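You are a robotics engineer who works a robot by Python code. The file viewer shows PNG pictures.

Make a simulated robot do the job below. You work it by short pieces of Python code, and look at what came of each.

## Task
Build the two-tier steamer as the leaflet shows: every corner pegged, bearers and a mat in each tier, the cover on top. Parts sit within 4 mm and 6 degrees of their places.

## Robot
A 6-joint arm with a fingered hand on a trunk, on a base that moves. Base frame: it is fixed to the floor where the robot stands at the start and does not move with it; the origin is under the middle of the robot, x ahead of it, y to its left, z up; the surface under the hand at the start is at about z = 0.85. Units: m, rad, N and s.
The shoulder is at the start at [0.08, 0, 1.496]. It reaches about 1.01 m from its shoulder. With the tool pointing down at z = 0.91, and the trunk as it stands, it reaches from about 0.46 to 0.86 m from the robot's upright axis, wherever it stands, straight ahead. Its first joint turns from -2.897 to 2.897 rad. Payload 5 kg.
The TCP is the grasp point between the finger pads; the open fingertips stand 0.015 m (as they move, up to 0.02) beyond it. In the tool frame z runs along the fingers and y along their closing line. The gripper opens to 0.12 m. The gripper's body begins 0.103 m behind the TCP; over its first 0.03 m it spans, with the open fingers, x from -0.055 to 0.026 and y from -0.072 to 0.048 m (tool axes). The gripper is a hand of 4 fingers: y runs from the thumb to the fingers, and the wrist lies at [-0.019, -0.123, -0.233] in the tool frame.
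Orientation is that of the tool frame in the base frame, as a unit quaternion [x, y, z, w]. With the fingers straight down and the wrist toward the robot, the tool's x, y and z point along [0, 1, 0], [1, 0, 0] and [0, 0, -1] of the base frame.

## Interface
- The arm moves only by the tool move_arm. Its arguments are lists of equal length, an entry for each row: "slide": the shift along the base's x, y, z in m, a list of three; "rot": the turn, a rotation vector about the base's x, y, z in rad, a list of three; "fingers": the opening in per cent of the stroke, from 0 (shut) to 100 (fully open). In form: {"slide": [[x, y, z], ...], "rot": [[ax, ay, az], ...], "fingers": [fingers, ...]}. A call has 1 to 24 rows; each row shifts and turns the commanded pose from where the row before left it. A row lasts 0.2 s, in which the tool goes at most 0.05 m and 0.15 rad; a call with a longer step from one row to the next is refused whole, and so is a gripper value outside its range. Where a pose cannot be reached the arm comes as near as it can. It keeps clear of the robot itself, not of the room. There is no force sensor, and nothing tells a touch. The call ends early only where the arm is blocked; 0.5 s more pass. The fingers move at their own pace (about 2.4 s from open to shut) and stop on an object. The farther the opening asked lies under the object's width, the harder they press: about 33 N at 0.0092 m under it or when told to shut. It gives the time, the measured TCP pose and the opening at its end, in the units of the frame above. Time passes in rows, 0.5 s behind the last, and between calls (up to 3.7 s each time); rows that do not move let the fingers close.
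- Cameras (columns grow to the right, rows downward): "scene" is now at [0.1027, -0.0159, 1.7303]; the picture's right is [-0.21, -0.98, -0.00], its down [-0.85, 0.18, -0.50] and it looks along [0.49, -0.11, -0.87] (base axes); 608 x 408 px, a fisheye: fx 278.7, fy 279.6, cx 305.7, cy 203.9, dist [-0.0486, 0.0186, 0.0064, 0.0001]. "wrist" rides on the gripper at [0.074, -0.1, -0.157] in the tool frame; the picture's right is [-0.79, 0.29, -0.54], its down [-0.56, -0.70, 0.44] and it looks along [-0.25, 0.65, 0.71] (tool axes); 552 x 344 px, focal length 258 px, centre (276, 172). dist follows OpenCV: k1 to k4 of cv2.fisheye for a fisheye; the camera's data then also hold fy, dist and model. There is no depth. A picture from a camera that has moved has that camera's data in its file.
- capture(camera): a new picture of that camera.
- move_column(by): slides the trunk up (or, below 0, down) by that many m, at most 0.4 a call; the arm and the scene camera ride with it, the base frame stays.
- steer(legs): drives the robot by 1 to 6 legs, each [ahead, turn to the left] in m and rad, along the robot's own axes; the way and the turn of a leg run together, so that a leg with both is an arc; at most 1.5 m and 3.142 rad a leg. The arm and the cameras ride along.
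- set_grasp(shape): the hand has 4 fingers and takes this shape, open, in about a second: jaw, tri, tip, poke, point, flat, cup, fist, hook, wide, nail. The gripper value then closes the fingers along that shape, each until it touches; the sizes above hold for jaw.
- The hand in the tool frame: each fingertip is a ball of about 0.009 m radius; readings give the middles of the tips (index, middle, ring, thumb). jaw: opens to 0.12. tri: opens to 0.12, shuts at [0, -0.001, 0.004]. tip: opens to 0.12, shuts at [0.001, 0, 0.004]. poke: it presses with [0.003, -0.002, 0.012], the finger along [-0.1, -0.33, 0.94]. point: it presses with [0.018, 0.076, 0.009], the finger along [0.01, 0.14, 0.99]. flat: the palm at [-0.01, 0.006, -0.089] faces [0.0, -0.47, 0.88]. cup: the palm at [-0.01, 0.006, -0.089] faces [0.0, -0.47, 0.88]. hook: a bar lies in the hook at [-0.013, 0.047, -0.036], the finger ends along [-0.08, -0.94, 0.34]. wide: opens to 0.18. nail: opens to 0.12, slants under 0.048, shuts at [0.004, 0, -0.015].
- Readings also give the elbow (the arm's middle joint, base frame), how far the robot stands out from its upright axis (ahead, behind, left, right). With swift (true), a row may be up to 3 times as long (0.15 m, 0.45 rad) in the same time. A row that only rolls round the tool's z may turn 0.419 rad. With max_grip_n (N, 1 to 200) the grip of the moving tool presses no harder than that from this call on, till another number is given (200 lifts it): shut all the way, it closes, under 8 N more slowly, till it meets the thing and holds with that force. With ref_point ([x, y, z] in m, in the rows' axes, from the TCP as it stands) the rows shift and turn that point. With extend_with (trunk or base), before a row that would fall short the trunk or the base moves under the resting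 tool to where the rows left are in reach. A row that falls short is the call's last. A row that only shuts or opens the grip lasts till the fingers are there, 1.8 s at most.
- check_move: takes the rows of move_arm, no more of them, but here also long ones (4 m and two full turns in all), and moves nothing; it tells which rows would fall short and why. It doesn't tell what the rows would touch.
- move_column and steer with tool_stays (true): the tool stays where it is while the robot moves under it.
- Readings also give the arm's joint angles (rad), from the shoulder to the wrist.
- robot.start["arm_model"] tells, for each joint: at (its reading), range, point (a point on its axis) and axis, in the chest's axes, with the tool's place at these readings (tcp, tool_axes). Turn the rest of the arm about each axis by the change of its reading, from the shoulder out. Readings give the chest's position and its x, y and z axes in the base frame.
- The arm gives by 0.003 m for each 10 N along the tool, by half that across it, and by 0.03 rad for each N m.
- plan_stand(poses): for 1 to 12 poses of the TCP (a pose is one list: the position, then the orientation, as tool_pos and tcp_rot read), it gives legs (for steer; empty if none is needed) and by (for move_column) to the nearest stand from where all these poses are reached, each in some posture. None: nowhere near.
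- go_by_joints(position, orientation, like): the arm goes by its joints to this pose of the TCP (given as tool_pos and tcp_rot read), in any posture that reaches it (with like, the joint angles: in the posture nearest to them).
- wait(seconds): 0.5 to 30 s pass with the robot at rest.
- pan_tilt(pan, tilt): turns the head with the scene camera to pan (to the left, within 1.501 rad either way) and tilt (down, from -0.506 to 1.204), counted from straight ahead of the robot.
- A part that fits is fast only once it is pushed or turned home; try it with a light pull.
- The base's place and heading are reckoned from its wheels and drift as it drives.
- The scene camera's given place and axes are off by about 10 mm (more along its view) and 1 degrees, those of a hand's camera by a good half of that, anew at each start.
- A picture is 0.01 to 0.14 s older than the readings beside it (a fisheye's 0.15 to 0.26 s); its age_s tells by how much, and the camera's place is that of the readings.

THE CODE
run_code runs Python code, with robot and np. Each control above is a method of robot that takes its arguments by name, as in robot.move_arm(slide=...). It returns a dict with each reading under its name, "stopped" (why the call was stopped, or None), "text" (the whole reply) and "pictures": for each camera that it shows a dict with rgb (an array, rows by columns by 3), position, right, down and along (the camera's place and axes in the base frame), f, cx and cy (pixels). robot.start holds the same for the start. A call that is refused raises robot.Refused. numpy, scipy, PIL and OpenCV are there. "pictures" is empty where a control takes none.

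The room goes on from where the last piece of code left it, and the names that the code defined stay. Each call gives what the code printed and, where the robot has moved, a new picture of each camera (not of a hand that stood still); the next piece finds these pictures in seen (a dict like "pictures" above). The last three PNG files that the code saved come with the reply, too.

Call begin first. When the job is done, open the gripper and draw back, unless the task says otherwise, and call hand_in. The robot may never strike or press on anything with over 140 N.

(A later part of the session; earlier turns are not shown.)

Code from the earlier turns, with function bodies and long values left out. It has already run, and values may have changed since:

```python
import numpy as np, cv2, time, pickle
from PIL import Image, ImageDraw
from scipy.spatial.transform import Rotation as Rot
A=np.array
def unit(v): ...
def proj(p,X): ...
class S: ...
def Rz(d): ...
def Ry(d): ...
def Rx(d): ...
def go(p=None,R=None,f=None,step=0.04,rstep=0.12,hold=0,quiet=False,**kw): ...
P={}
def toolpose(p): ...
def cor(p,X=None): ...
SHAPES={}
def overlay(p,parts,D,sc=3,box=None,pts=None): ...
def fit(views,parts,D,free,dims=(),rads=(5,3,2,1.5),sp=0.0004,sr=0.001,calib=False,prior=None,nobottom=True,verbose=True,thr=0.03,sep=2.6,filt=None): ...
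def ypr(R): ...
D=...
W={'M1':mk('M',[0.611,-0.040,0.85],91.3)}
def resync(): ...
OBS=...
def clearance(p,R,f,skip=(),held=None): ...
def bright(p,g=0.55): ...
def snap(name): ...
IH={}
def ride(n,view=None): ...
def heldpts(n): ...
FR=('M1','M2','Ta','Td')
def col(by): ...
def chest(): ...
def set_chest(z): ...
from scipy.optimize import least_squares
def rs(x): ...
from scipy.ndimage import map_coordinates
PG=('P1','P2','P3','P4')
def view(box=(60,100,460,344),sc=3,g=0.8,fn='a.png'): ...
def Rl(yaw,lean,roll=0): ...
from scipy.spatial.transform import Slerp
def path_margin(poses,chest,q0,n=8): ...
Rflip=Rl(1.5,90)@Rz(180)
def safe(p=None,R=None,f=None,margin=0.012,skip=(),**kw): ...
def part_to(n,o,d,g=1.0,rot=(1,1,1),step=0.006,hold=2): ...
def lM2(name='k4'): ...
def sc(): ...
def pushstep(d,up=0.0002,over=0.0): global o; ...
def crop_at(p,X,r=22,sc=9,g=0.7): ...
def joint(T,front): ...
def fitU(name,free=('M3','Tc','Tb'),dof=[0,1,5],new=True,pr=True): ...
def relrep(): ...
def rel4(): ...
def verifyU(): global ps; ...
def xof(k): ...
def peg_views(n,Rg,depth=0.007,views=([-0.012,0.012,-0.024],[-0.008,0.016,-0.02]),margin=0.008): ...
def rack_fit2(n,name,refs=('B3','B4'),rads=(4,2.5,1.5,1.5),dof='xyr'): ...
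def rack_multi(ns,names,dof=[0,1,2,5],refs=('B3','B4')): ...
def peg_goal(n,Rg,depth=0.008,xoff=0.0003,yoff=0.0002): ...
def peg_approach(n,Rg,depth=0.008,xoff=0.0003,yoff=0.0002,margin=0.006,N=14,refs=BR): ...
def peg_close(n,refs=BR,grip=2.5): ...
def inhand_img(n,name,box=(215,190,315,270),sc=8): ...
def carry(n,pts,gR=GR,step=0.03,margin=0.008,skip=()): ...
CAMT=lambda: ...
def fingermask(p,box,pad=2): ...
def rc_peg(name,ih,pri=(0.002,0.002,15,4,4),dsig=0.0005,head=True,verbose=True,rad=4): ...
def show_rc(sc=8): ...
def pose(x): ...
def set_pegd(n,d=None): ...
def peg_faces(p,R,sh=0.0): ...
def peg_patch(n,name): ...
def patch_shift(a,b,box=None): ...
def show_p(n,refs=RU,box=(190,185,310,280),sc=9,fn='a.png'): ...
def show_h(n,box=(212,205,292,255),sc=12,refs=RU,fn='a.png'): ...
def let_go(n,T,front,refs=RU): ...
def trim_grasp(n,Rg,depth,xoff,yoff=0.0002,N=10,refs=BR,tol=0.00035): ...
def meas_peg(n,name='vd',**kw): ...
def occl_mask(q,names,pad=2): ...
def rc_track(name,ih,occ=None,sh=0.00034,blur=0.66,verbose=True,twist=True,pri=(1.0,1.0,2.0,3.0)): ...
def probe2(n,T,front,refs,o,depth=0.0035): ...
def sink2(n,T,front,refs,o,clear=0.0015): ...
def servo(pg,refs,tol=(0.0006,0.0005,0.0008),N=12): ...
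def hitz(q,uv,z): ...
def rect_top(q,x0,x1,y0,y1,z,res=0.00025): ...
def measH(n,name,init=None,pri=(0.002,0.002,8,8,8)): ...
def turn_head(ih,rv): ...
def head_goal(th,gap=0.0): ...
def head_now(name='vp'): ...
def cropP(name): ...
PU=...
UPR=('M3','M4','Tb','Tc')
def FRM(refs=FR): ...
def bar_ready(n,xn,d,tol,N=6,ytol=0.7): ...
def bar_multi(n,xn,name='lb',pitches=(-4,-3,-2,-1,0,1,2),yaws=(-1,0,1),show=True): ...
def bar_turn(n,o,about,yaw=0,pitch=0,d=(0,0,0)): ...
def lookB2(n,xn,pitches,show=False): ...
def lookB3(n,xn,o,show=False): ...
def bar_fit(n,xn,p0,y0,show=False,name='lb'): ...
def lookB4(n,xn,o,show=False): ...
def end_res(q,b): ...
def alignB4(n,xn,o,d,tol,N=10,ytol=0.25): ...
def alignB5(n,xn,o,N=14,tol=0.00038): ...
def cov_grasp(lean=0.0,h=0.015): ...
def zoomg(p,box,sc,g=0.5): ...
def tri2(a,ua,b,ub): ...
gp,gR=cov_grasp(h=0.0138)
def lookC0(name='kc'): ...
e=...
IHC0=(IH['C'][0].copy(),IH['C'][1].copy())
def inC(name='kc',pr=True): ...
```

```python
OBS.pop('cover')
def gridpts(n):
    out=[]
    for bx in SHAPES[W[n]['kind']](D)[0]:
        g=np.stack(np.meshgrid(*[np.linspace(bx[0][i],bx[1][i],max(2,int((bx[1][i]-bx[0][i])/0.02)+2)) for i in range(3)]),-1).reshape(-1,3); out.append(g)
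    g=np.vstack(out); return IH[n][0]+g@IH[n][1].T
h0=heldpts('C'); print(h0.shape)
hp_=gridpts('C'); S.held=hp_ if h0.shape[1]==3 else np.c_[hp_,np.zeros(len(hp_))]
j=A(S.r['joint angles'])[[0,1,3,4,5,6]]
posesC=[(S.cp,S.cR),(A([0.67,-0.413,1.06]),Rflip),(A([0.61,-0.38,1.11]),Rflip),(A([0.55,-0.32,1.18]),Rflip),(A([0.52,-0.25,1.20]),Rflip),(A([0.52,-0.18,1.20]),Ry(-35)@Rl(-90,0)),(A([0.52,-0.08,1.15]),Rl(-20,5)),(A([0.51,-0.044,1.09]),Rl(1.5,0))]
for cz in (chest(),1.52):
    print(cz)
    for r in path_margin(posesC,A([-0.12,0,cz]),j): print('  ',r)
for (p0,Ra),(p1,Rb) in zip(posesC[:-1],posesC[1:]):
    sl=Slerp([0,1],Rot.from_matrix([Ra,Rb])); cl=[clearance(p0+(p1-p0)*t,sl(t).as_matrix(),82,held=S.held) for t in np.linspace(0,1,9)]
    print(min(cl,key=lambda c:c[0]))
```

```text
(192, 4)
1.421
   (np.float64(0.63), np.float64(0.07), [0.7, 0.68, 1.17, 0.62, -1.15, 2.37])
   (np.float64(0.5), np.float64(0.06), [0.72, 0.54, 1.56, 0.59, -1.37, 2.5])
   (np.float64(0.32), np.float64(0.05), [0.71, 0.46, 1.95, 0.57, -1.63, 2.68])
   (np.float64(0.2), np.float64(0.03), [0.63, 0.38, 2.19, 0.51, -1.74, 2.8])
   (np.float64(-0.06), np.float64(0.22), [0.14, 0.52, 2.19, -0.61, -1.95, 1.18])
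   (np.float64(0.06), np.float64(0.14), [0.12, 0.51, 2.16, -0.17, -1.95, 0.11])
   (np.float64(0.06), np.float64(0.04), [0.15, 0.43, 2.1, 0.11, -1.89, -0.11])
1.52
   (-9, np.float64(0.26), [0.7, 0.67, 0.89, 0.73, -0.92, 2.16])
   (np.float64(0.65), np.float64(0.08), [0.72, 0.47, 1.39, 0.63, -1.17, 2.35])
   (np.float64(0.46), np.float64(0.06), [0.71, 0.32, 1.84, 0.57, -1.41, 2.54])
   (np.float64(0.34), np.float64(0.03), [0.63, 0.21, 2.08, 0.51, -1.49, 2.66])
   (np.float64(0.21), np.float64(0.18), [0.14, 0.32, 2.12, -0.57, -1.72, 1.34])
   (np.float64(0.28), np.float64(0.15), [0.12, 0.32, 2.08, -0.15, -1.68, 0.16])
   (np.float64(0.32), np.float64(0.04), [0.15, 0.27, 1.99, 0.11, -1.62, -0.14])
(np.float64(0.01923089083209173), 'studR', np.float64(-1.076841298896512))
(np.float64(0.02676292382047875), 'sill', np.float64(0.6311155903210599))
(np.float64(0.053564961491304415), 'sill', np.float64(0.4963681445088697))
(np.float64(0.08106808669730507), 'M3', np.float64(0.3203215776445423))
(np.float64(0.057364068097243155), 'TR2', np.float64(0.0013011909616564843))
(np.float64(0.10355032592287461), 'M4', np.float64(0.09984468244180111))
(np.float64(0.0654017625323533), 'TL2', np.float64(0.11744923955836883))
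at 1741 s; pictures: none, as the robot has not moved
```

```python
safe(A([0.67,-0.413,1.06]),Rflip,step=0.012,margin=0.008,quiet=True)
safe(A([0.61,-0.38,1.11]),Rflip,step=0.015,margin=0.008,hold=1,quiet=True); inC()
col(0.05); safe(A([0.55,-0.32,1.19]),Rflip,step=0.015,hold=1,quiet=True); inC()
set_chest(1.53); go(hold=2,quiet=True)
safe(A([0.52,-0.25,1.20]),Rflip,step=0.015,hold=1,quiet=True); inC(); print(chest(),np.round(S.ft*1e3,1).tolist())
```

```text
in hand [ 0.8  0.7 29.6] turned [-0.39 -1.07 -0.06] at [ 640.3 -378.6 1109.6] med 0.34 0.098
   in hand [ 1.4  0.8 30.1] turned [-0.37 -0.69  0.38] at [ 577.9 -317.3 1188.1] med 0.33 0.098
chest [-0.1188, -0.0016, 1.5289] elbow [0.0799, -0.1079, 1.1543]
t 1749.4 p [ 0.5473 -0.3188  1.1878] err mm [-2.7  1.2 -2.2] rot err deg [ 0.23 -0.11  0.22] w 0.098
   in hand [ 1.   0.8 30.1] turned [-0.27 -0.88  0.21] at [ 549.9 -249.1 1200.5] med 0.33 0.0987
1.5288 [[10.6, 53.8, 5.6], [-11.6, 53.9, 4.5], [-33.9, -5.6, -77.4], [0.1, -58.2, 4.2]]
at 1752 s; pictures: scene, wrist
```

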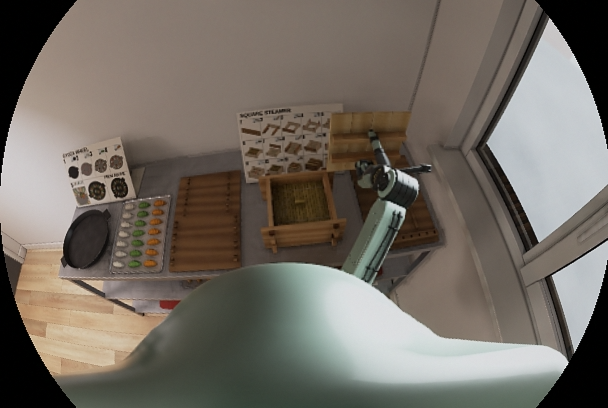

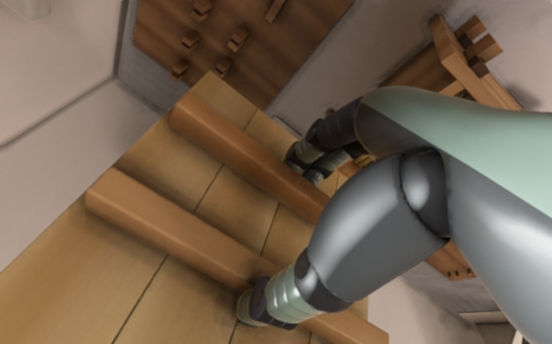

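```python
def stage(p1,Rb,n):
    p0,Ra=S.cp.copy(),S.cR.copy(); sl=Slerp([0,1],Rot.from_matrix([Ra,Rb]))
    for t in np.linspace(0,1,n+1)[1:]:
        safe(p0+(A(p1)-p0)*t,sl(t).as_matrix(),step=0.015,rstep=0.06,hold=1,quiet=True); inC()
        if IH['C'][0][2]>0.0325 or np.degrees(Rot.from_matrix(IH['C'][1]@IHC0[1].T).magnitude())>5: print('SLIP'); return False
    return True
ok=stage([0.52,-0.18,1.20],Ry(-35)@Rl(-90,0),3)
print(np.round(S.ft*1e3,1).tolist(),S.r['joint angles'])
```

```text
in hand [-0.1  0.7 30. ] turned [-0.3  -2.17 -0.28] at [ 547.9 -222.  1190.2] med 0.38 0.0988
   in hand [ 0.6  0.5 30. ] turned [-0.41 -2.14  0.14] at [ 544.4 -199.  1181.5] med 0.27 0.0982
   in hand [ 0.1  0.1 30.4] turned [-0.32 -1.98  0.26] at [ 537.9 -180.9 1174.3] med 0.29 0.0978
[[9.9, 53.4, 5.6], [-12.2, 52.9, 4.7], [-33.9, -5.6, -77.4], [-0.3, -58.1, 5.1]] [0.143, 0.297, 0.0, 2.114, -0.565, -1.689, 1.347]
at 1759 s; pictures: scene, wrist
```

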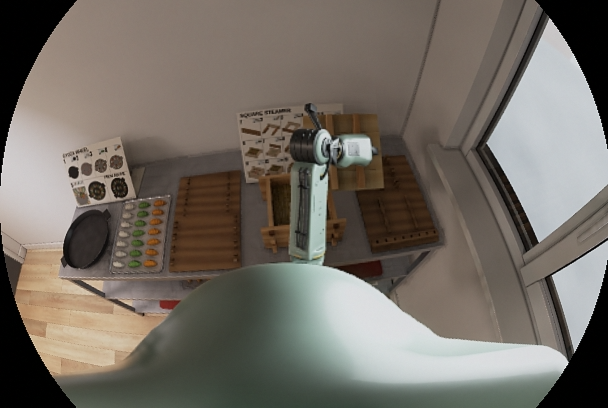

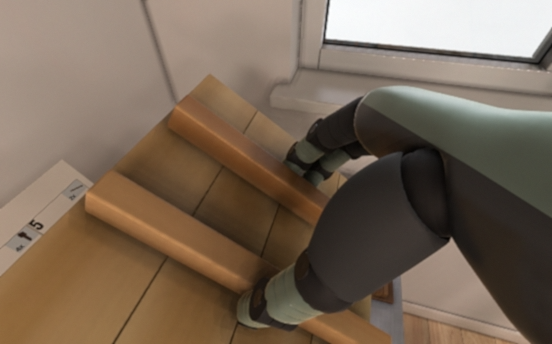

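```python
ok=stage([0.52,-0.08,1.14],Rl(-20,3),2)
if ok: ok=stage([0.51,-0.044,1.075],Rl(1.5,0),1)
go(hold=2,quiet=True); col(-0.004); resync(); inC()
Wt={k:W[k] for k in UPR+FR+PG+PU+('C',)}
Image.fromarray(overlay(bright(S.pv,0.7),Wt,D,3,(0,0,460,344))).save('a.png'); print(np.round(S.ft*1e3,1).tolist(),chest(),ypr(W['C']['R']))
```

```text
in hand [ 0.6 -0.5 30.4] turned [-0.22 -2.01  0.23] at [ 530.  -127.  1141.5] med 0.31 0.098
   in hand [ 0.7 -0.9 30. ] turned [-0.13 -1.81  0.25] at [ 522.4  -78.5 1109.3] med 0.38 0.0961
   in hand [ 0.9 -0.8 29.8] turned [-0.15 -1.69  0.14] at [ 509.2  -42.1 1045.4] med 0.47 0.0961
   in hand [ 0.8 -0.6 29.5] turned [-0.96 -1.88  0.3 ] at [ 509.5  -42.2 1042.1] med 0.37 0.0961
[[11.3, 53.1, 4.9], [-11.2, 53.3, 5.4], [-33.9, -5.6, -77.4], [0.0, -57.6, 4.3]] 1.5303 [-88.7391  -1.2167   1.2125]
at 1768 s; pictures: scene, wrist, a.png
```

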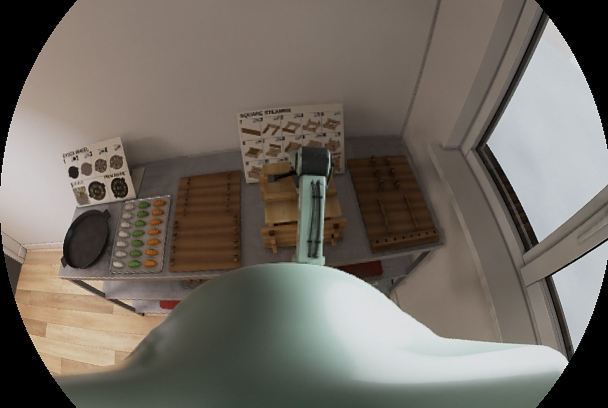

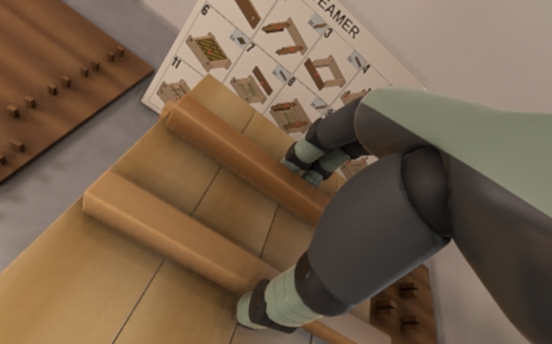

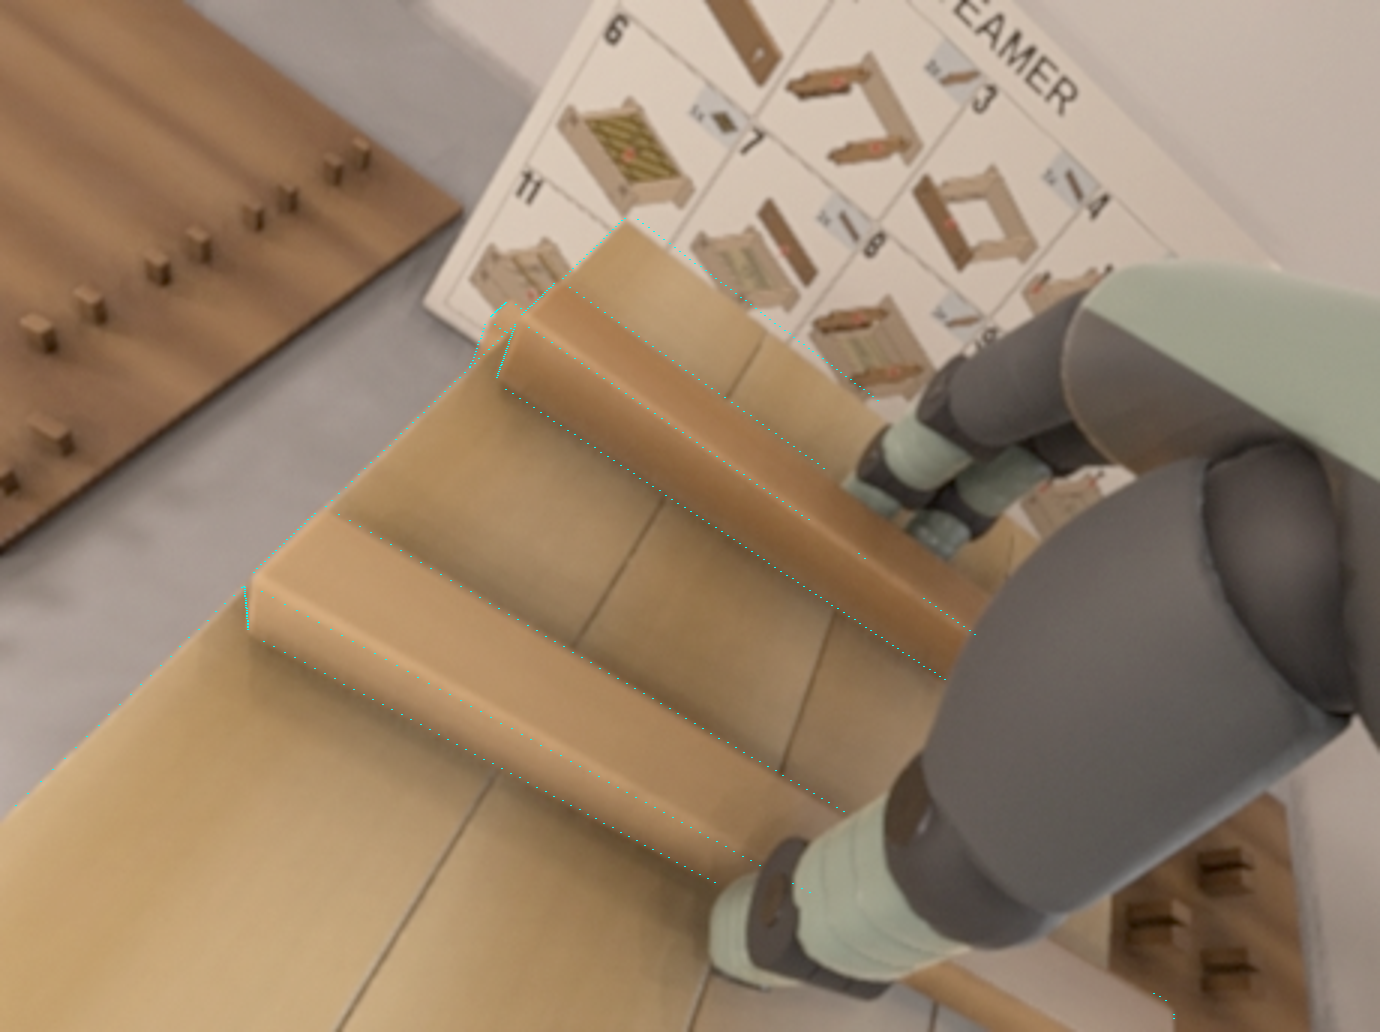

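```python
def fitC(name='kc',new=True,starts=((0,0),(0.8,0),(-0.8,0),(0,0.8),(0,-0.8),(1.6,0)),pr=True):
    if new: snap(name)
    q=dict(cor(name)); tp,tR=toolpose(P[name]); res=[]
    pc=A([0,0,0.026])
    for a,b in starts:
        R=Rx(a)@Ry(b)@IH['C'][1]; p=IH['C'][0]+IH['C'][1]@pc-R@pc
        Wt={'C':dict(kind='C',p=tp+tR@p,R=tR@R)}
        fit([dict(q)],Wt,D,{'C':'all'},rads=(3,2,1.5,1.5),sp=1e-6,sr=1e-6,nobottom=False,prior={'C':(0.003,0.04)},verbose=False)
        res.append(((np.exp(-(fit.e/0.4)**2)).sum(),Wt['C'],np.median(abs(fit.e))))
    res.sort(key=lambda r:-r[0]); b=res[0][1]; W['C']=b; IH['C']=(tR.T@(b['p']-tp),tR.T@b['R']); S.tp,S.tR=tp,tR
    c,Rm=FRM(UPR); c0,Rm0=FRM(FR); Rm=Rz(1.6); d=Rm.T@(b['p']-c)-[0,0,0.070]; rv=np.degrees(Rot.from_matrix(Rm.T@b['R']@Rz(90)).as_rotvec())
    if pr: print('  scores',[round(r[0]) for r in res],'med %.2f'%res[0][2],'d',np.round(d*1e3,1),'rot',np.round(rv,2),'in hand',np.round(IH['C'][0]*1e3,1),S.w)
    S.pv=q; S.Wr={k:W[k] for k in UPR+FR+PG+PU+('C',)}; return dict(d=d,a=rv,Rm=Rm)
o=fitC(new=False); o=fitC(new=False); view((0,0,460,344),3)
```

```text
scores [146, 146, 146, 146, 146, 124] med 0.37 d [-0.6  1.6 51.4] rot [-1.22 -1.18 -0.32] in hand [ 0.8 -0.6 29.5] 0.0961
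  scores [146, 146, 146, 146, 146, 124] med 0.37 d [-0.6  1.6 51.4] rot [-1.22 -1.18 -0.32] in hand [ 0.8 -0.6 29.5] 0.0961
at 1768 s; pictures: a.png
```

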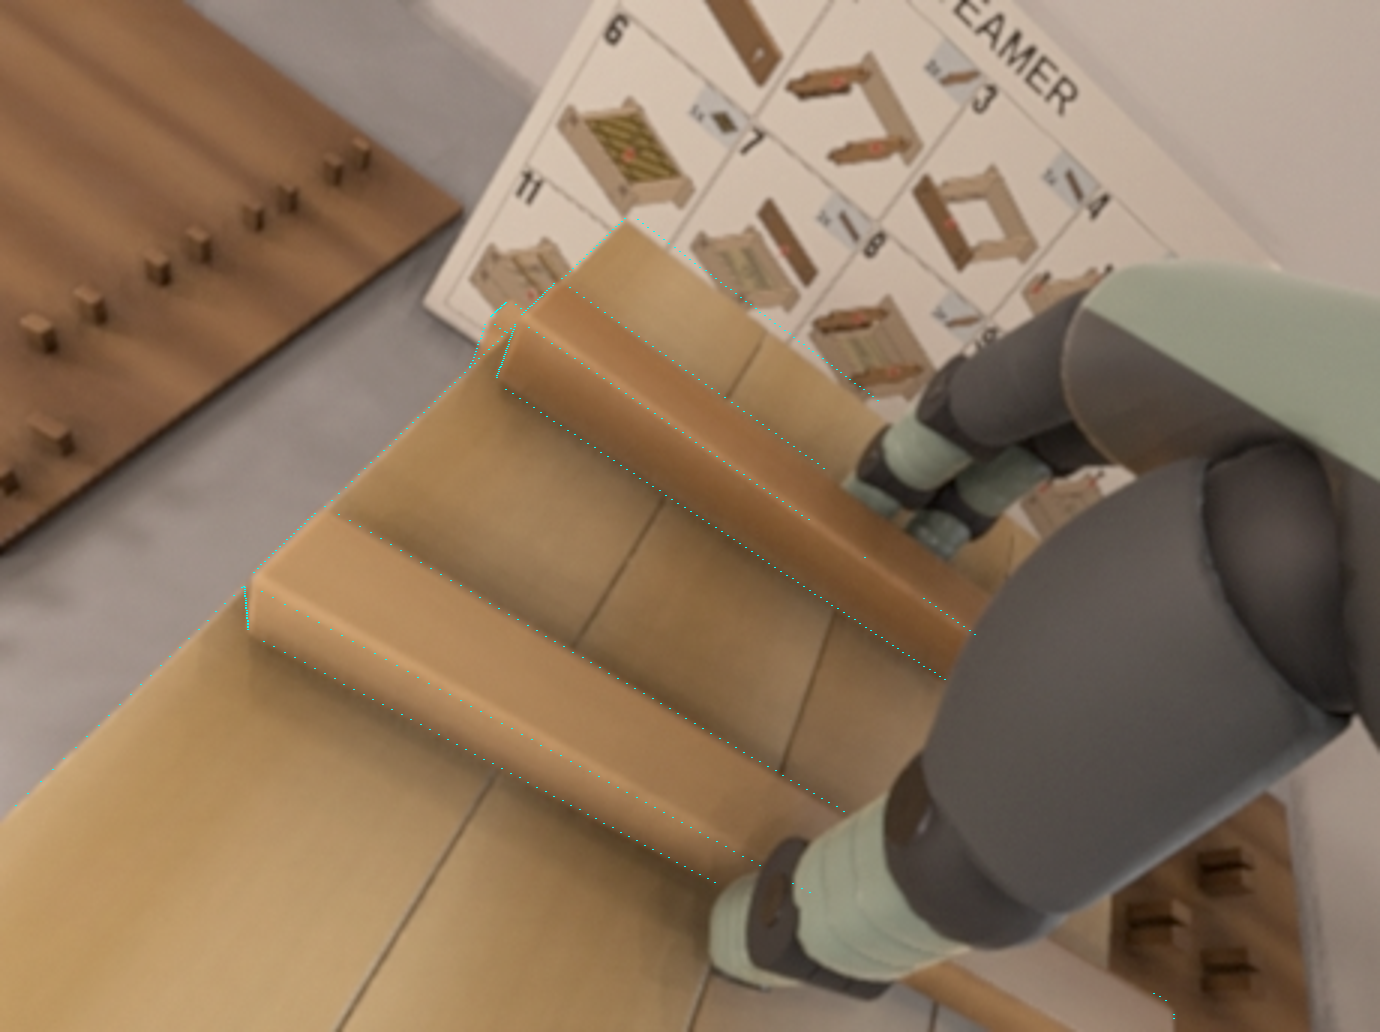

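```python
def covfit(q,b,iters=(7,5,3,2.5),show=False):
    a=cv2.GaussianBlur(q['rgb'].astype(np.float32),(0,0),0.7); Y=np.log(a[...,1]+3)-np.log(a[...,2]+3); Lm=np.log(a.sum(2)+9); RG=np.log(a[...,0]+3)-np.log(a[...,1]+3)
    ha,hb,t=D['Ca']/2,D['Cb']/2,D['Ct']; zt=t+D['Ch']; hl=D['Cl']/2; c1,c2=D['Cc']-D['Cw']/2,D['Cc']+D['Cw']/2
    # local x = -world y, local y = world x
    E=[('sil',[-ha+.004,hb,t],[0.02,hb,t],[0,1,0],24),('sil',[-ha,0.075,t],[-ha,0.112,t],[-1,0,0],8),('sil',[-ha,-0.075,t],[-ha,-0.035,t],[-1,0,0],10),('sil',[-ha,-0.005,t],[-ha,0.025,t],[-1,0,0],8),
       ('sil',[ha,-0.012,t],[ha,0.008,t],[1,0,0],8),
       ('seam',[-ha/2,-0.08,t],[-ha/2,-0.053,t],[1,0,0],8),('seam',[-ha/2,-0.008,t],[-ha/2,0.027,t],[1,0,0],8),('seam',[0,-0.003,t],[0,0.027,t],[1,0,0],8),('seam',[-ha/2,0.085,t],[-ha/2,0.11,t],[1,0,0],6),
       ('bat',[-0.1,-c1,zt],[-0.03,-c1,zt],[0,1,0],12),('bat',[-0.1,c2,zt],[-0.04,c2,zt],[0,1,0],12),('bat',[-0.1,c1,t],[0.0,c1,t],[0,-1,0],12),('bat',[-0.1,-c2,t],[-0.04,-c2,t],[0,-1,0],12)]
    X=[];N=[];K=[]
    for k,p0,p1,n_,m in E:
        for s in np.linspace(0,1,m): X.append(A(p0)+(A(p1)-A(p0))*s); N.append(unit(A(p1,float)-A(p0))); K.append((k,n_))
    X=A(X);T=A(N); p,R=b['p'].copy(),b['R'].copy()
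    for rad in iters:
        uv=proj(q,p+X@R.T); tn=proj(q,p+(X+T*0.001)@R.T)-uv; tn/=np.linalg.norm(tn,axis=1)[:,None]; nn=np.c_[-tn[:,1],tn[:,0]]
        on=proj(q,p+(X+A([k[1] for k in K])*0.001)@R.T)-uv; nn*=np.sign((nn*on).sum(1))[:,None]
        ss=np.arange(-rad,rad+.01,0.1); tg=[]; keep=[]
        for i,(k,_) in enumerate(K):
            u=uv[i]+ss[:,None]*nn[i]
            if u.min()<1 or u[:,0].max()>550 or u[:,1].max()>342 or q['hm'][int(uv[i,1]),int(uv[i,0])] and k!='sil': continue
            if k=='sil': g=np.gradient(map_coordinates(Y,[u[:,1],u[:,0]],order=3))
            elif k=='bat': g=np.gradient(map_coordinates(RG,[u[:,1],u[:,0]],order=3))
            else: g=-np.gradient(np.gradient(map_coordinates(Lm,[u[:,1],u[:,0]],order=3)))
            j=np.argmin(g)
            if 0<j<len(ss)-1: tg.append(u[j]); keep.append(i)
        tg=A(tg); keep=A(keep); pc=A([0,0,0.026])
        def f(x):
            Rn=Rot.from_rotvec(x[3:]).as_matrix()@R; pn=p+R@pc-Rn@pc+x[:3]
            return ((proj(q,pn+X[keep]@Rn.T)-tg)*nn[keep]).sum(1)
        r=least_squares(f,np.zeros(6),loss='soft_l1',f_scale=0.4,x_scale=[1e-3]*3+[1e-2]*3); x=r.x; Rn=Rot.from_rotvec(x[3:]).as_matrix()@R; p=p+R@pc-Rn@pc+x[:3]; R=Rn
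    e=f(x)
    if show:
        i0=0
        for k,p0,p1,n_,m in E:
            sel=(keep>=i0)&(keep<i0+m); print('    ',k,sel.sum(),np.round(np.median(e[sel]),2) if sel.any() else None,end=';'); i0+=m
        print()
    return dict(kind='C',p=p,R=R),np.median(abs(e))
def fitC(name='kc',new=True,show=False):
    if new: snap(name)
    q=dict(cor(name)); tp,tR=toolpose(P[name]); b,med=covfit(q,dict(p=tp+tR@IH['C'][0],R=tR@IH['C'][1]),show=show)
    W['C']=b; IH['C']=(tR.T@(b['p']-tp),tR.T@b['R']); S.tp,S.tR=tp,tR
    c,_=FRM(UPR); Rm=Rz(1.6); d=Rm.T@(b['p']-c)-[0,0,0.070]; rv=np.degrees(Rot.from_matrix(Rm.T@b['R']@Rz(90)).as_rotvec())
    print('  med %.2f'%med,'d',np.round(d*1e3,1),'rot',np.round(rv,2),'in hand',np.round(IH['C'][0]*1e3,1),np.round(np.degrees(Rot.from_matrix(IH['C'][1]@IHC0[1].T).as_rotvec()),2),S.w)
    S.pv=q; S.Wr={k:W[k] for k in UPR+FR+PG+PU+('C',)}; return dict(d=d,a=rv,Rm=Rm)
print(np.round(W['C']['R'],2))
from scipy.optimize import least_squares
o=fitC(new=False,show=True); o=fitC(new=False,show=True); view((0,0,460,344),3)
```

```text
[[ 0.02  1.   -0.02]
 [-1.    0.02  0.02]
 [ 0.02  0.02  1.  ]]
     sil 22 0.07;     sil 8 0.25;     sil 10 0.12;     sil 8 0.26;     sil 6 -0.43;     seam 8 -0.02;     seam 8 0.21;     seam 8 1.06;     seam 6 0.37;     bat 12 -0.24;     bat 12 -0.19;     bat 10 1.34;     bat 12 -0.39;
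  med 0.45 d [-1.9  0.7 53.7] rot [-1.92  1.4   0.17] in hand [-0.  -1.9 27.2] [ 1.66 -2.58 -0.2 ] 0.0961
     sil 22 0.0;     sil 8 0.22;     sil 10 0.14;     sil 8 0.29;     sil 6 -0.51;     seam 8 0.01;     seam 8 0.22;     seam 8 0.98;     seam 6 0.36;     bat 12 -0.22;     bat 12 -0.2;     bat 10 1.3;     bat 12 -0.39;
  med 0.46 d [-1.9  0.7 53.7] rot [-1.93  1.4   0.18] in hand [-0.  -1.9 27.2] [ 1.66 -2.59 -0.2 ] 0.0961
at 1768 s; pictures: a.png
```

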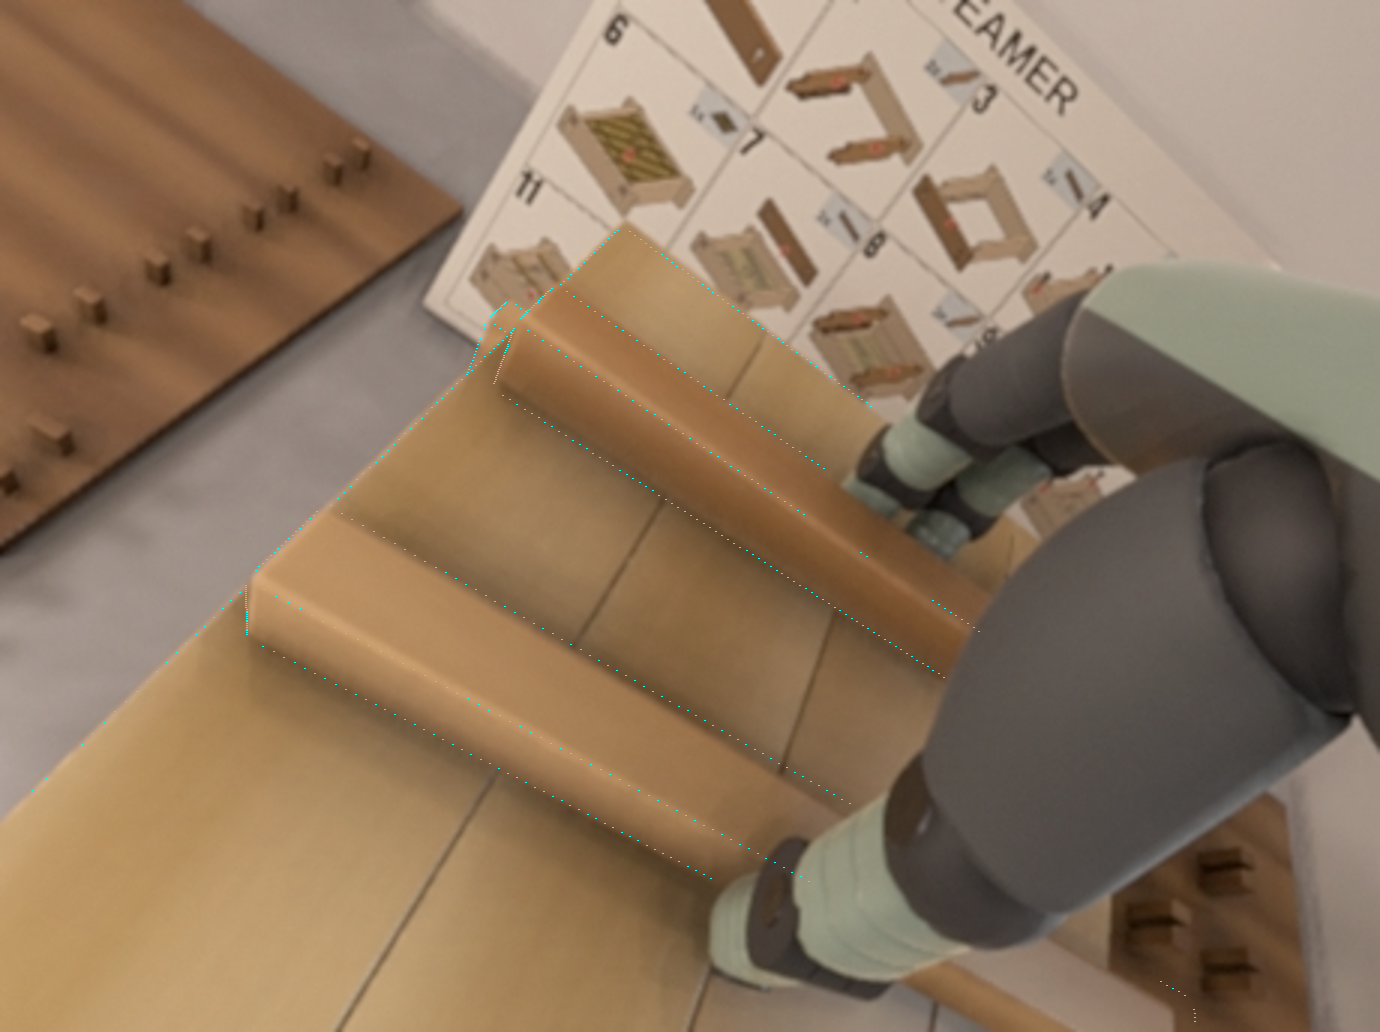

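```python
q=S.pv
ims=[zoomg(q,b,9,0.8) for b in ((185,55,255,115),(250,100,320,160),(340,284,410,344),(150,85,220,145),(60,160,130,220),(0,230,70,290))]
Image.fromarray(np.vstack([np.hstack(ims[:3]),np.hstack(ims[3:])])).save('a.png')
```

```text
at 1768 s; pictures: a.png
```

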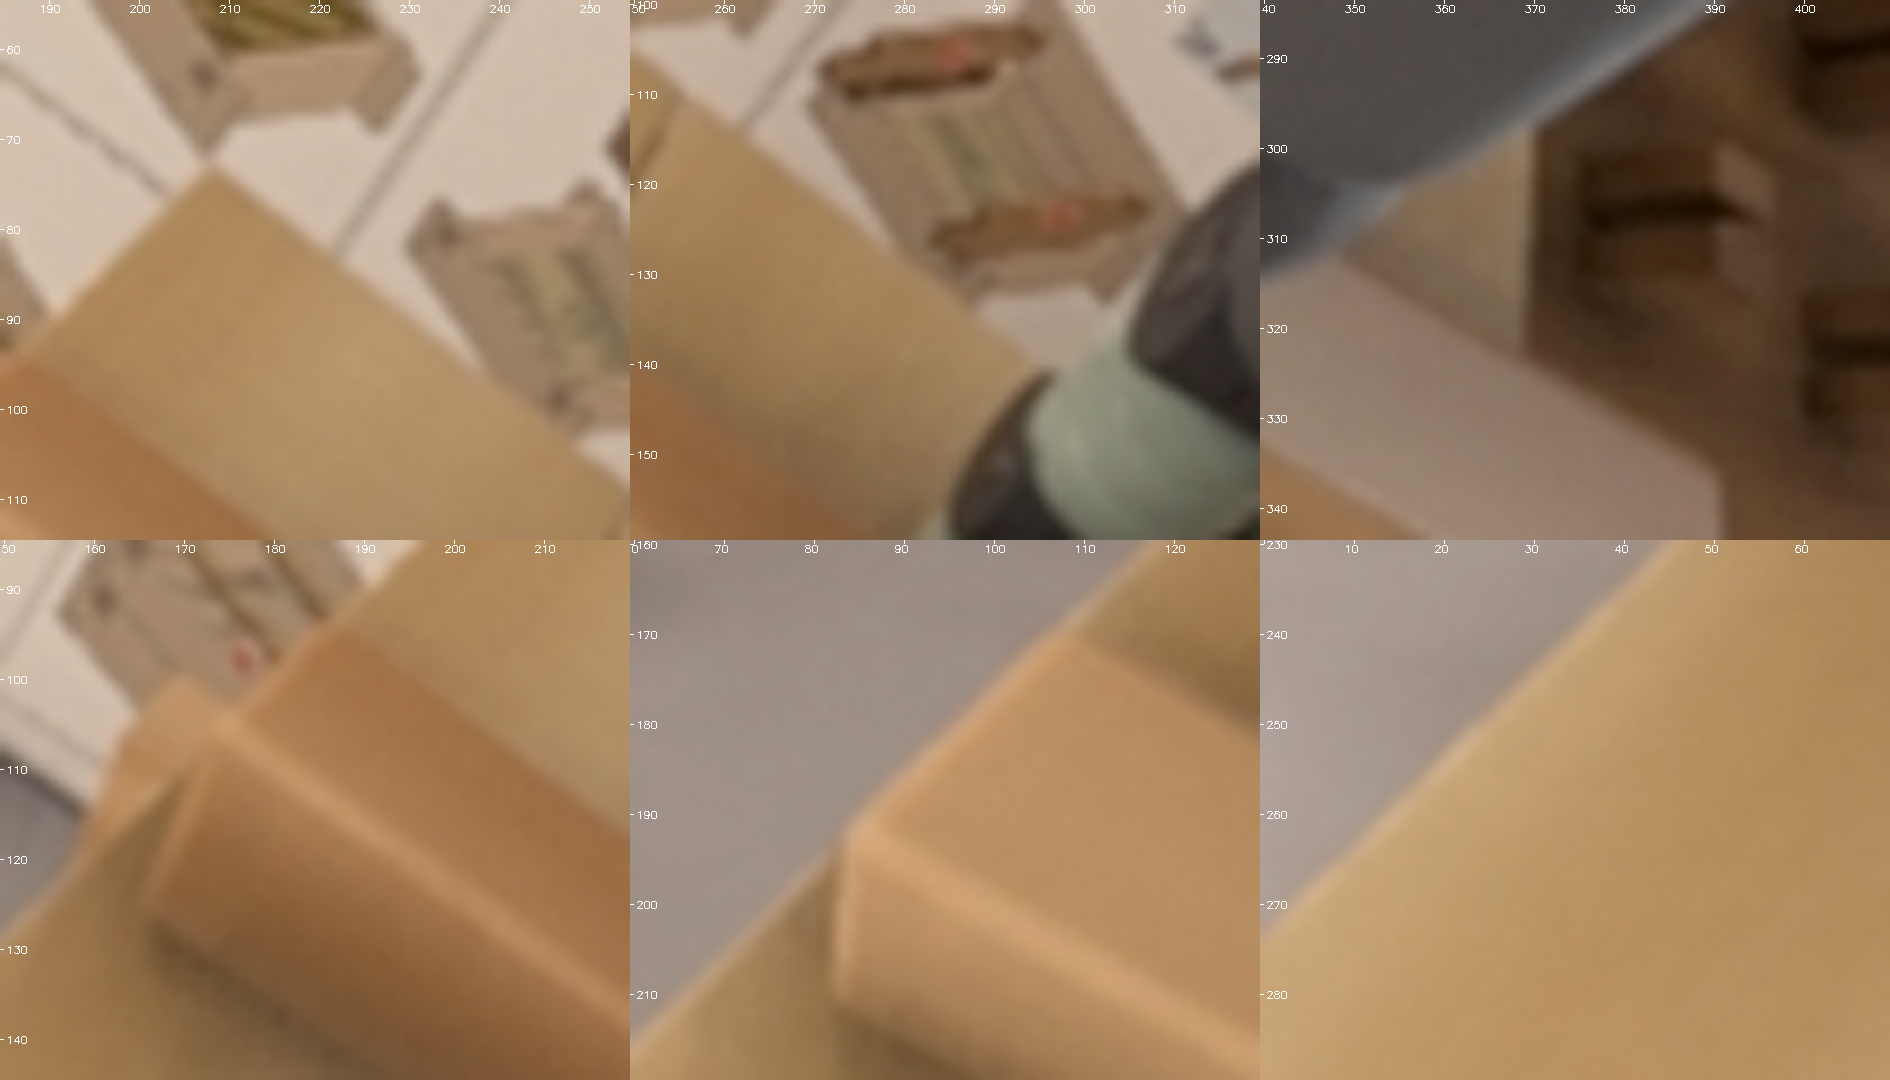

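```python
def manual(q,b,free=False):
    def f(x):
        ha,hb,t=D['Ca']/2,D['Cb']/2+(x[6] if free else 0),D['Ct']; zt=t+D['Ch']+(x[7] if free else 0); hl=D['Cl']/2; c1,c2=D['Cc']-D['Cw']/2,D['Cc']+D['Cw']/2
        R=Rot.from_rotvec(x[3:6]).as_matrix()@b['R']; p=b['p']+x[:3]; pr=lambda X:proj(q,p+A(X,float)@R.T)
        pts=[([-ha,hb,t],(208.3,72.7)),([hl,-c1,zt],(390.8,335.7)),([-hl,-c1,zt],(107.5,169)),([-hl,-c2,zt],(83.5,191)),([-hl,-c2,t],(82,210.5)),([-hl,c2,zt],(186,93.5)),([-hl,c1,zt],(173.5,104.5)),([-hl,c1,t],(165.7,126))]
        r=list((pr([a for a,_ in pts])-A([u for _,u in pts])).ravel())
        for L,us in (([[-ha,hb,t],[0,hb,t]],[(222,83),(279,127.5),(294,139.3)]),([[ha,-0.02,t],[ha,0.02,t]],[(370,299),(369.3,321.5)]),([[-ha,-0.05,t],[-ha,0.05,t]],[(0,273.3),(45.5,230.5),(60,215),(116.5,160.5),(150,128.5)]),([[0.03,-c1,zt],[hl,-c1,zt]],[(349,312),(369,323)])):
            u0,u1=pr(L); tn=unit(u1-u0); r+=[tn[0]*(u[1]-u0[1])-tn[1]*(u[0]-u0[0]) for u in us]
        return A(r)
    s=least_squares(f,np.zeros(8 if free else 6),x_scale=([1e-3]*3+[1e-2]*3+[1e-3]*2)[:8 if free else 6],loss='soft_l1',f_scale=0.7); x=s.x
    bb=dict(kind='C',p=b['p']+x[:3],R=Rot.from_rotvec(x[3:6]).as_matrix()@b['R']); print(np.round(s.fun,1),np.round(x[6:]*1e3,1))
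    c,_=FRM(UPR); Rm=Rz(1.6); print('d',np.round((Rm.T@(bb['p']-c)-[0,0,0.07])*1e3,1),np.round(np.degrees(Rot.from_matrix(Rm.T@bb['R']@Rz(90)).as_rotvec()),2),'in hand',np.round(S.tR.T@(bb['p']-S.tp)*1e3,1))
    return bb
b1=manual(q,W['C']); b2=manual(q,W['C'],True)
```

```text
[ 0.3 -0.1 -1.  -0.3  2.2 -1.1 -0.5  2.5  0.1  1.   1.1  0.1  0.2  2.  -1.   1.6  0.   0.3  0.4 -0.3 -0.1  0.8  1.3  0.2 -0.2 -0.1  0.9  0. ] []
d [-2.1  0.9 51. ] [ 0.3   0.59 -0.07] in hand [ 0.1 -2.1 29.8]
[-0.3  0.  -0.8  0.   1.3 -1.4 -1.4  2.2  0.7  0.3  1.3 -1.4  0.1  0.9 -0.6  0.9 -0.4  0.2  0.5 -0.7  0.1  0.3  1.  -0.1 -0.2 -0.   0.7 -0.2] [-4.  1.]
d [-1.   1.1 50.6] [-0.29 -1.02 -0.35] in hand [ 0.4 -1.  30.3]
at 1768 s; pictures: none, as the robot has not moved
```

```python
Rm=Rz(1.6); c,_=FRM(UPR); cL,_=FRM(FR); print(c,cL)
b=dict(kind='C',p=c+Rm@A([-0.0011,0.0011,0.0708+0.05]),R=Rm@Rot.from_rotvec(np.radians([-0.3,-0.6,-0.25])).as_matrix()@Rz(-90))
W['C']=b; IH['C']=(S.tR.T@(b['p']-S.tp),S.tR.T@b['R']); IHC1=(IH['C'][0].copy(),IH['C'][1].copy()); REFC=P['kc']
def stC(name='kd'):
    snap(name); q=dict(cor(name)); tp,tR=toolpose(P[name]); S.tp,S.tR=tp,tR; W['C']['p']=tp+tR@IH['C'][0]; W['C']['R']=tR@IH['C'][1]
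    d=Rm.T@(W['C']['p']-c)-[0,0,0.070]; rv=np.degrees(Rot.from_matrix(Rm.T@W['C']['R']@Rz(90)).as_rotvec())
    g0=cv2.cvtColor(REFC['rgb'],cv2.COLOR_RGB2GRAY).astype(np.float32); g1=cv2.cvtColor(P[name]['rgb'],cv2.COLOR_RGB2GRAY).astype(np.float32); sh=[]
    for (x,y) in ((100,212),(185,125),(265,262),(355,335)):
        h=8 if y>330 else 12; t=g0[y-h:y+h,x-12:x+12]; y1=min(344,y+h+6); m=cv2.matchTemplate(cv2.resize(g1[y-h-6:y1,x-18:x+18],None,fx=4,fy=4,interpolation=cv2.INTER_CUBIC),cv2.resize(t,None,fx=4,fy=4,interpolation=cv2.INTER_CUBIC),cv2.TM_CCOEFF_NORMED); iy,ix=np.unravel_index(m.argmax(),m.shape); sh.append((ix/4-6,iy/4-6))
    print('  d',np.round(d*1e3,1),'rot',np.round(rv,2),'shifts',[tuple(map(float,s)) for s in sh],'w',S.w,'tool-cmd',np.round((tp-S.cp)*1e3,1))
    S.pv=q; S.Wr={k:W[k] for k in UPR+FR+PG+PU+('C',)}; return dict(d=d,a=rv,Rm=Rm)
o=stC(); part_to('C',o,[0,0,0.022],step=0.008); o=stC(); part_to('C',o,[0,0,0.012],g=0.9,rot=(0.5,0.5,0.7),step=0.004); o=stC()
Image.fromarray(overlay(bright(S.pv,0.7),S.Wr,D,8,(110,40,260,160))).save('b.png'); view((0,0,460,344),3)
```

```text
[ 0.51   -0.0437  0.9207] [ 0.51   -0.0437  0.8507]
  d [-1.1  1.1 50.8] rot [-0.3  -0.6  -0.25] shifts [(0.0, 0.0), (0.0, 0.0), (0.0, 0.0), (0.0, 0.0)] w 0.0961 tool-cmd [0. 0. 0.]
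  d [ 1. -0. 22.] rot [-0.16 -0.02 -0.23] shifts [(0.0, 0.0), (0.0, 0.0), (0.0, 0.0), (-0.25, 0.5)] w 0.0961 tool-cmd [ 1.   0.1 -0. ]
  d [-1.1 -0.7 13. ] rot [-0.23 -0.   -0.18] shifts [(0.0, 0.0), (0.0, 0.0), (0.0, 0.0), (-0.5, 0.25)] w 0.0961 tool-cmd [-0.1 -0.6  0. ]
at 1771 s; pictures: scene, wrist, b.png, a.png
```

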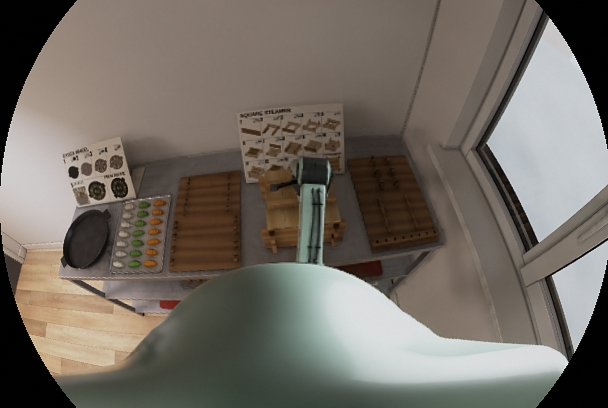

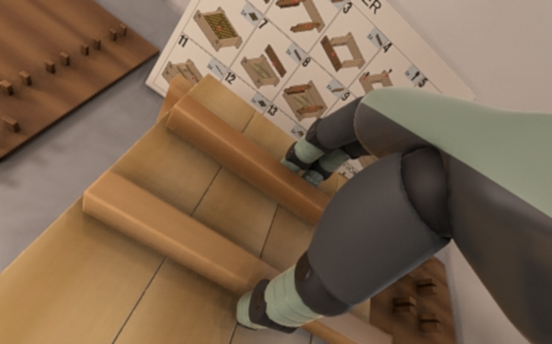

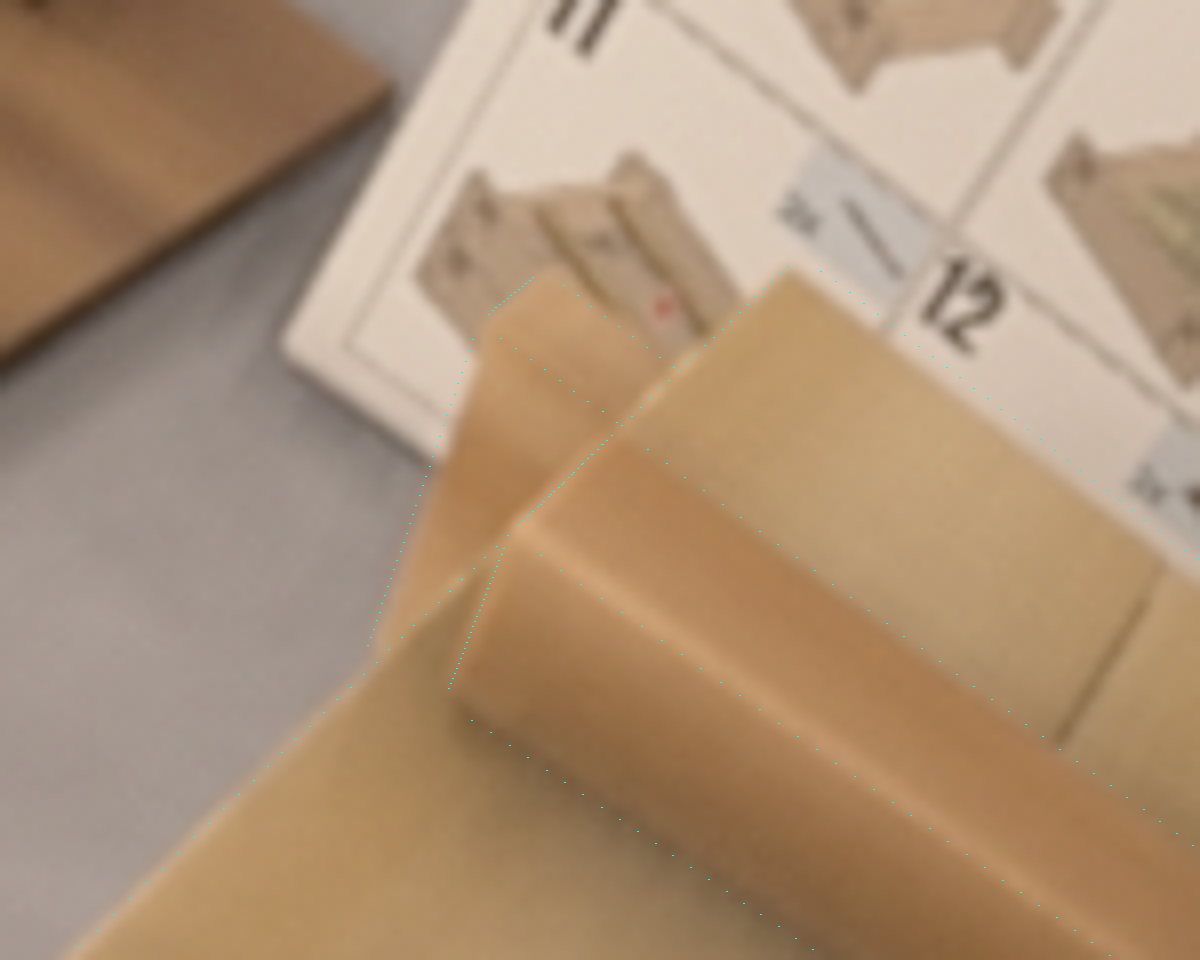

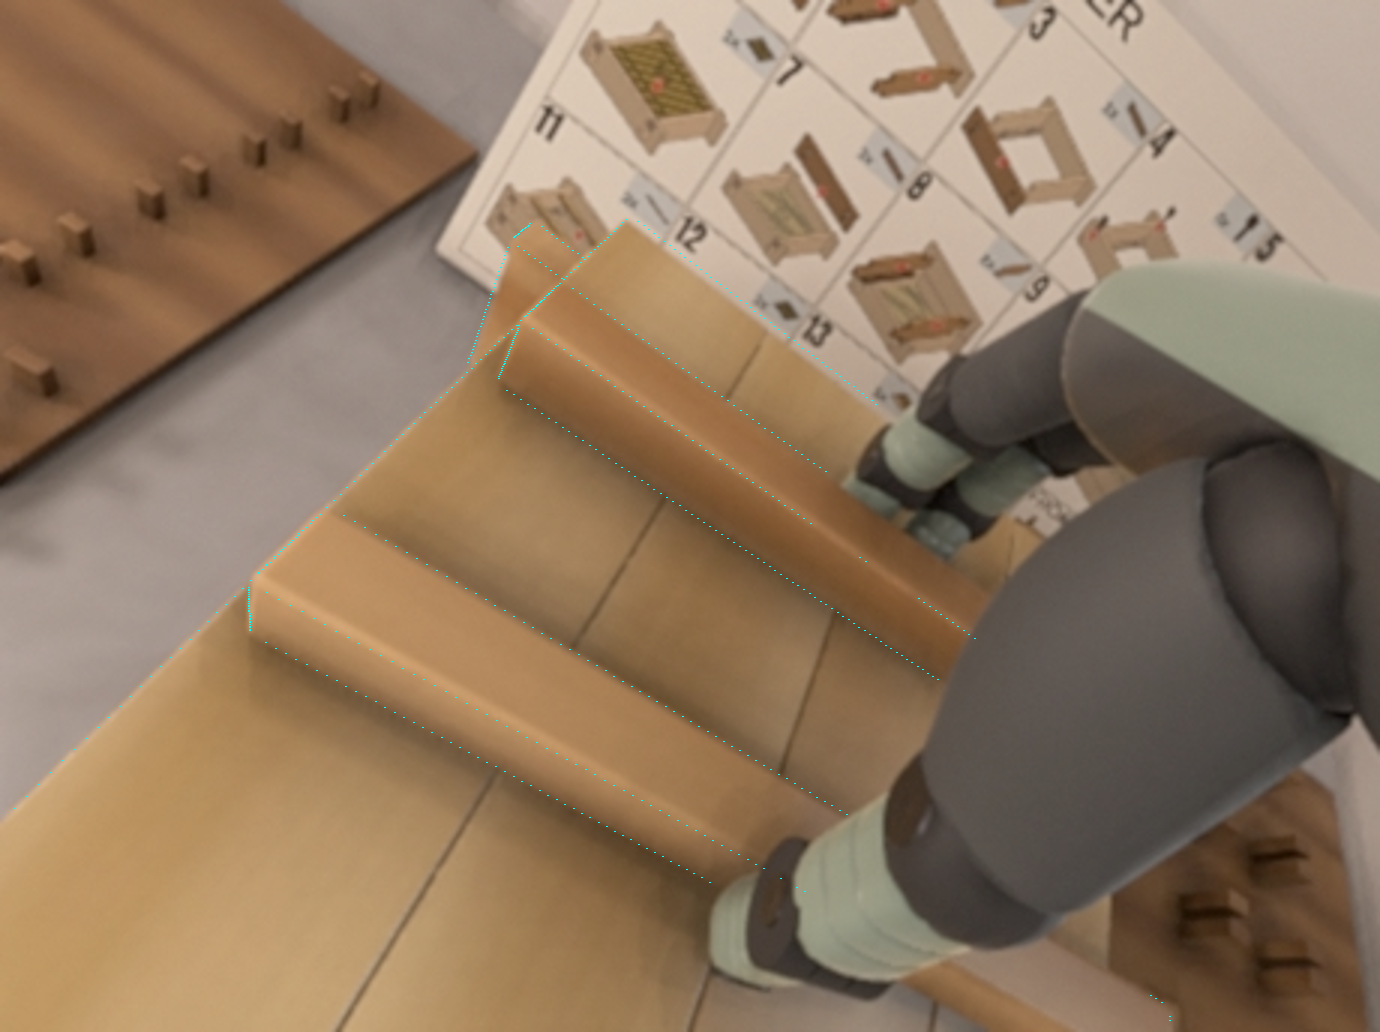

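```python
go(S.cp+[0.0008,0.0002,-0.003],step=0.002,hold=2,quiet=True); o=stC()
if np.abs(o['d'][:2]).max()<0.0016:
    for s in (0.004,0.002,0.002,0.0015):
        col(-s); o=stC()
Image.fromarray(overlay(bright(S.pv,0.7),S.Wr,D,8,(110,40,260,160))).save('b.png')
```

```text
d [-0.1  0.6  9.8] rot [-0.18 -0.03 -0.22] shifts [(0.0, 0.0), (0.0, 0.0), (0.0, 0.0), (-2.75, -0.5)] w 0.0961 tool-cmd [-0.1  0.5 -0.2]
  d [ 1.3 -0.1  6.6] rot [-0.18  0.01 -0.2 ] shifts [(0.0, 0.0), (0.0, 0.0), (0.0, 0.0), (-2.75, -0.25)] w 0.0961 tool-cmd [ 1.4 -0.2  0.5]
  d [-0.7 -0.8  3.8] rot [-0.2   0.   -0.23] shifts [(-0.25, 0.0), (0.0, 0.25), (0.0, 0.0), (-6.0, -2.75)] w 0.0961 tool-cmd [-0.6 -0.9 -0.2]
  d [ 1.  -0.5  3.1] rot [-0.24 -0.2  -0.19] shifts [(0.0, 1.0), (-1.0, 0.5), (0.25, 0.25), (-6.0, -3.25)] w 0.096 tool-cmd [ 1.  -0.5  1.1]
  d [ 0.5 -0.5  1.9] rot [-0.2  -0.34 -0.25] shifts [(-0.75, 0.5), (-0.75, 0.5), (0.25, 0.25), (-6.0, -3.5)] w 0.0955 tool-cmd [ 0.4 -0.5  1.4]
at 1774 s; pictures: scene, wrist, b.png
```

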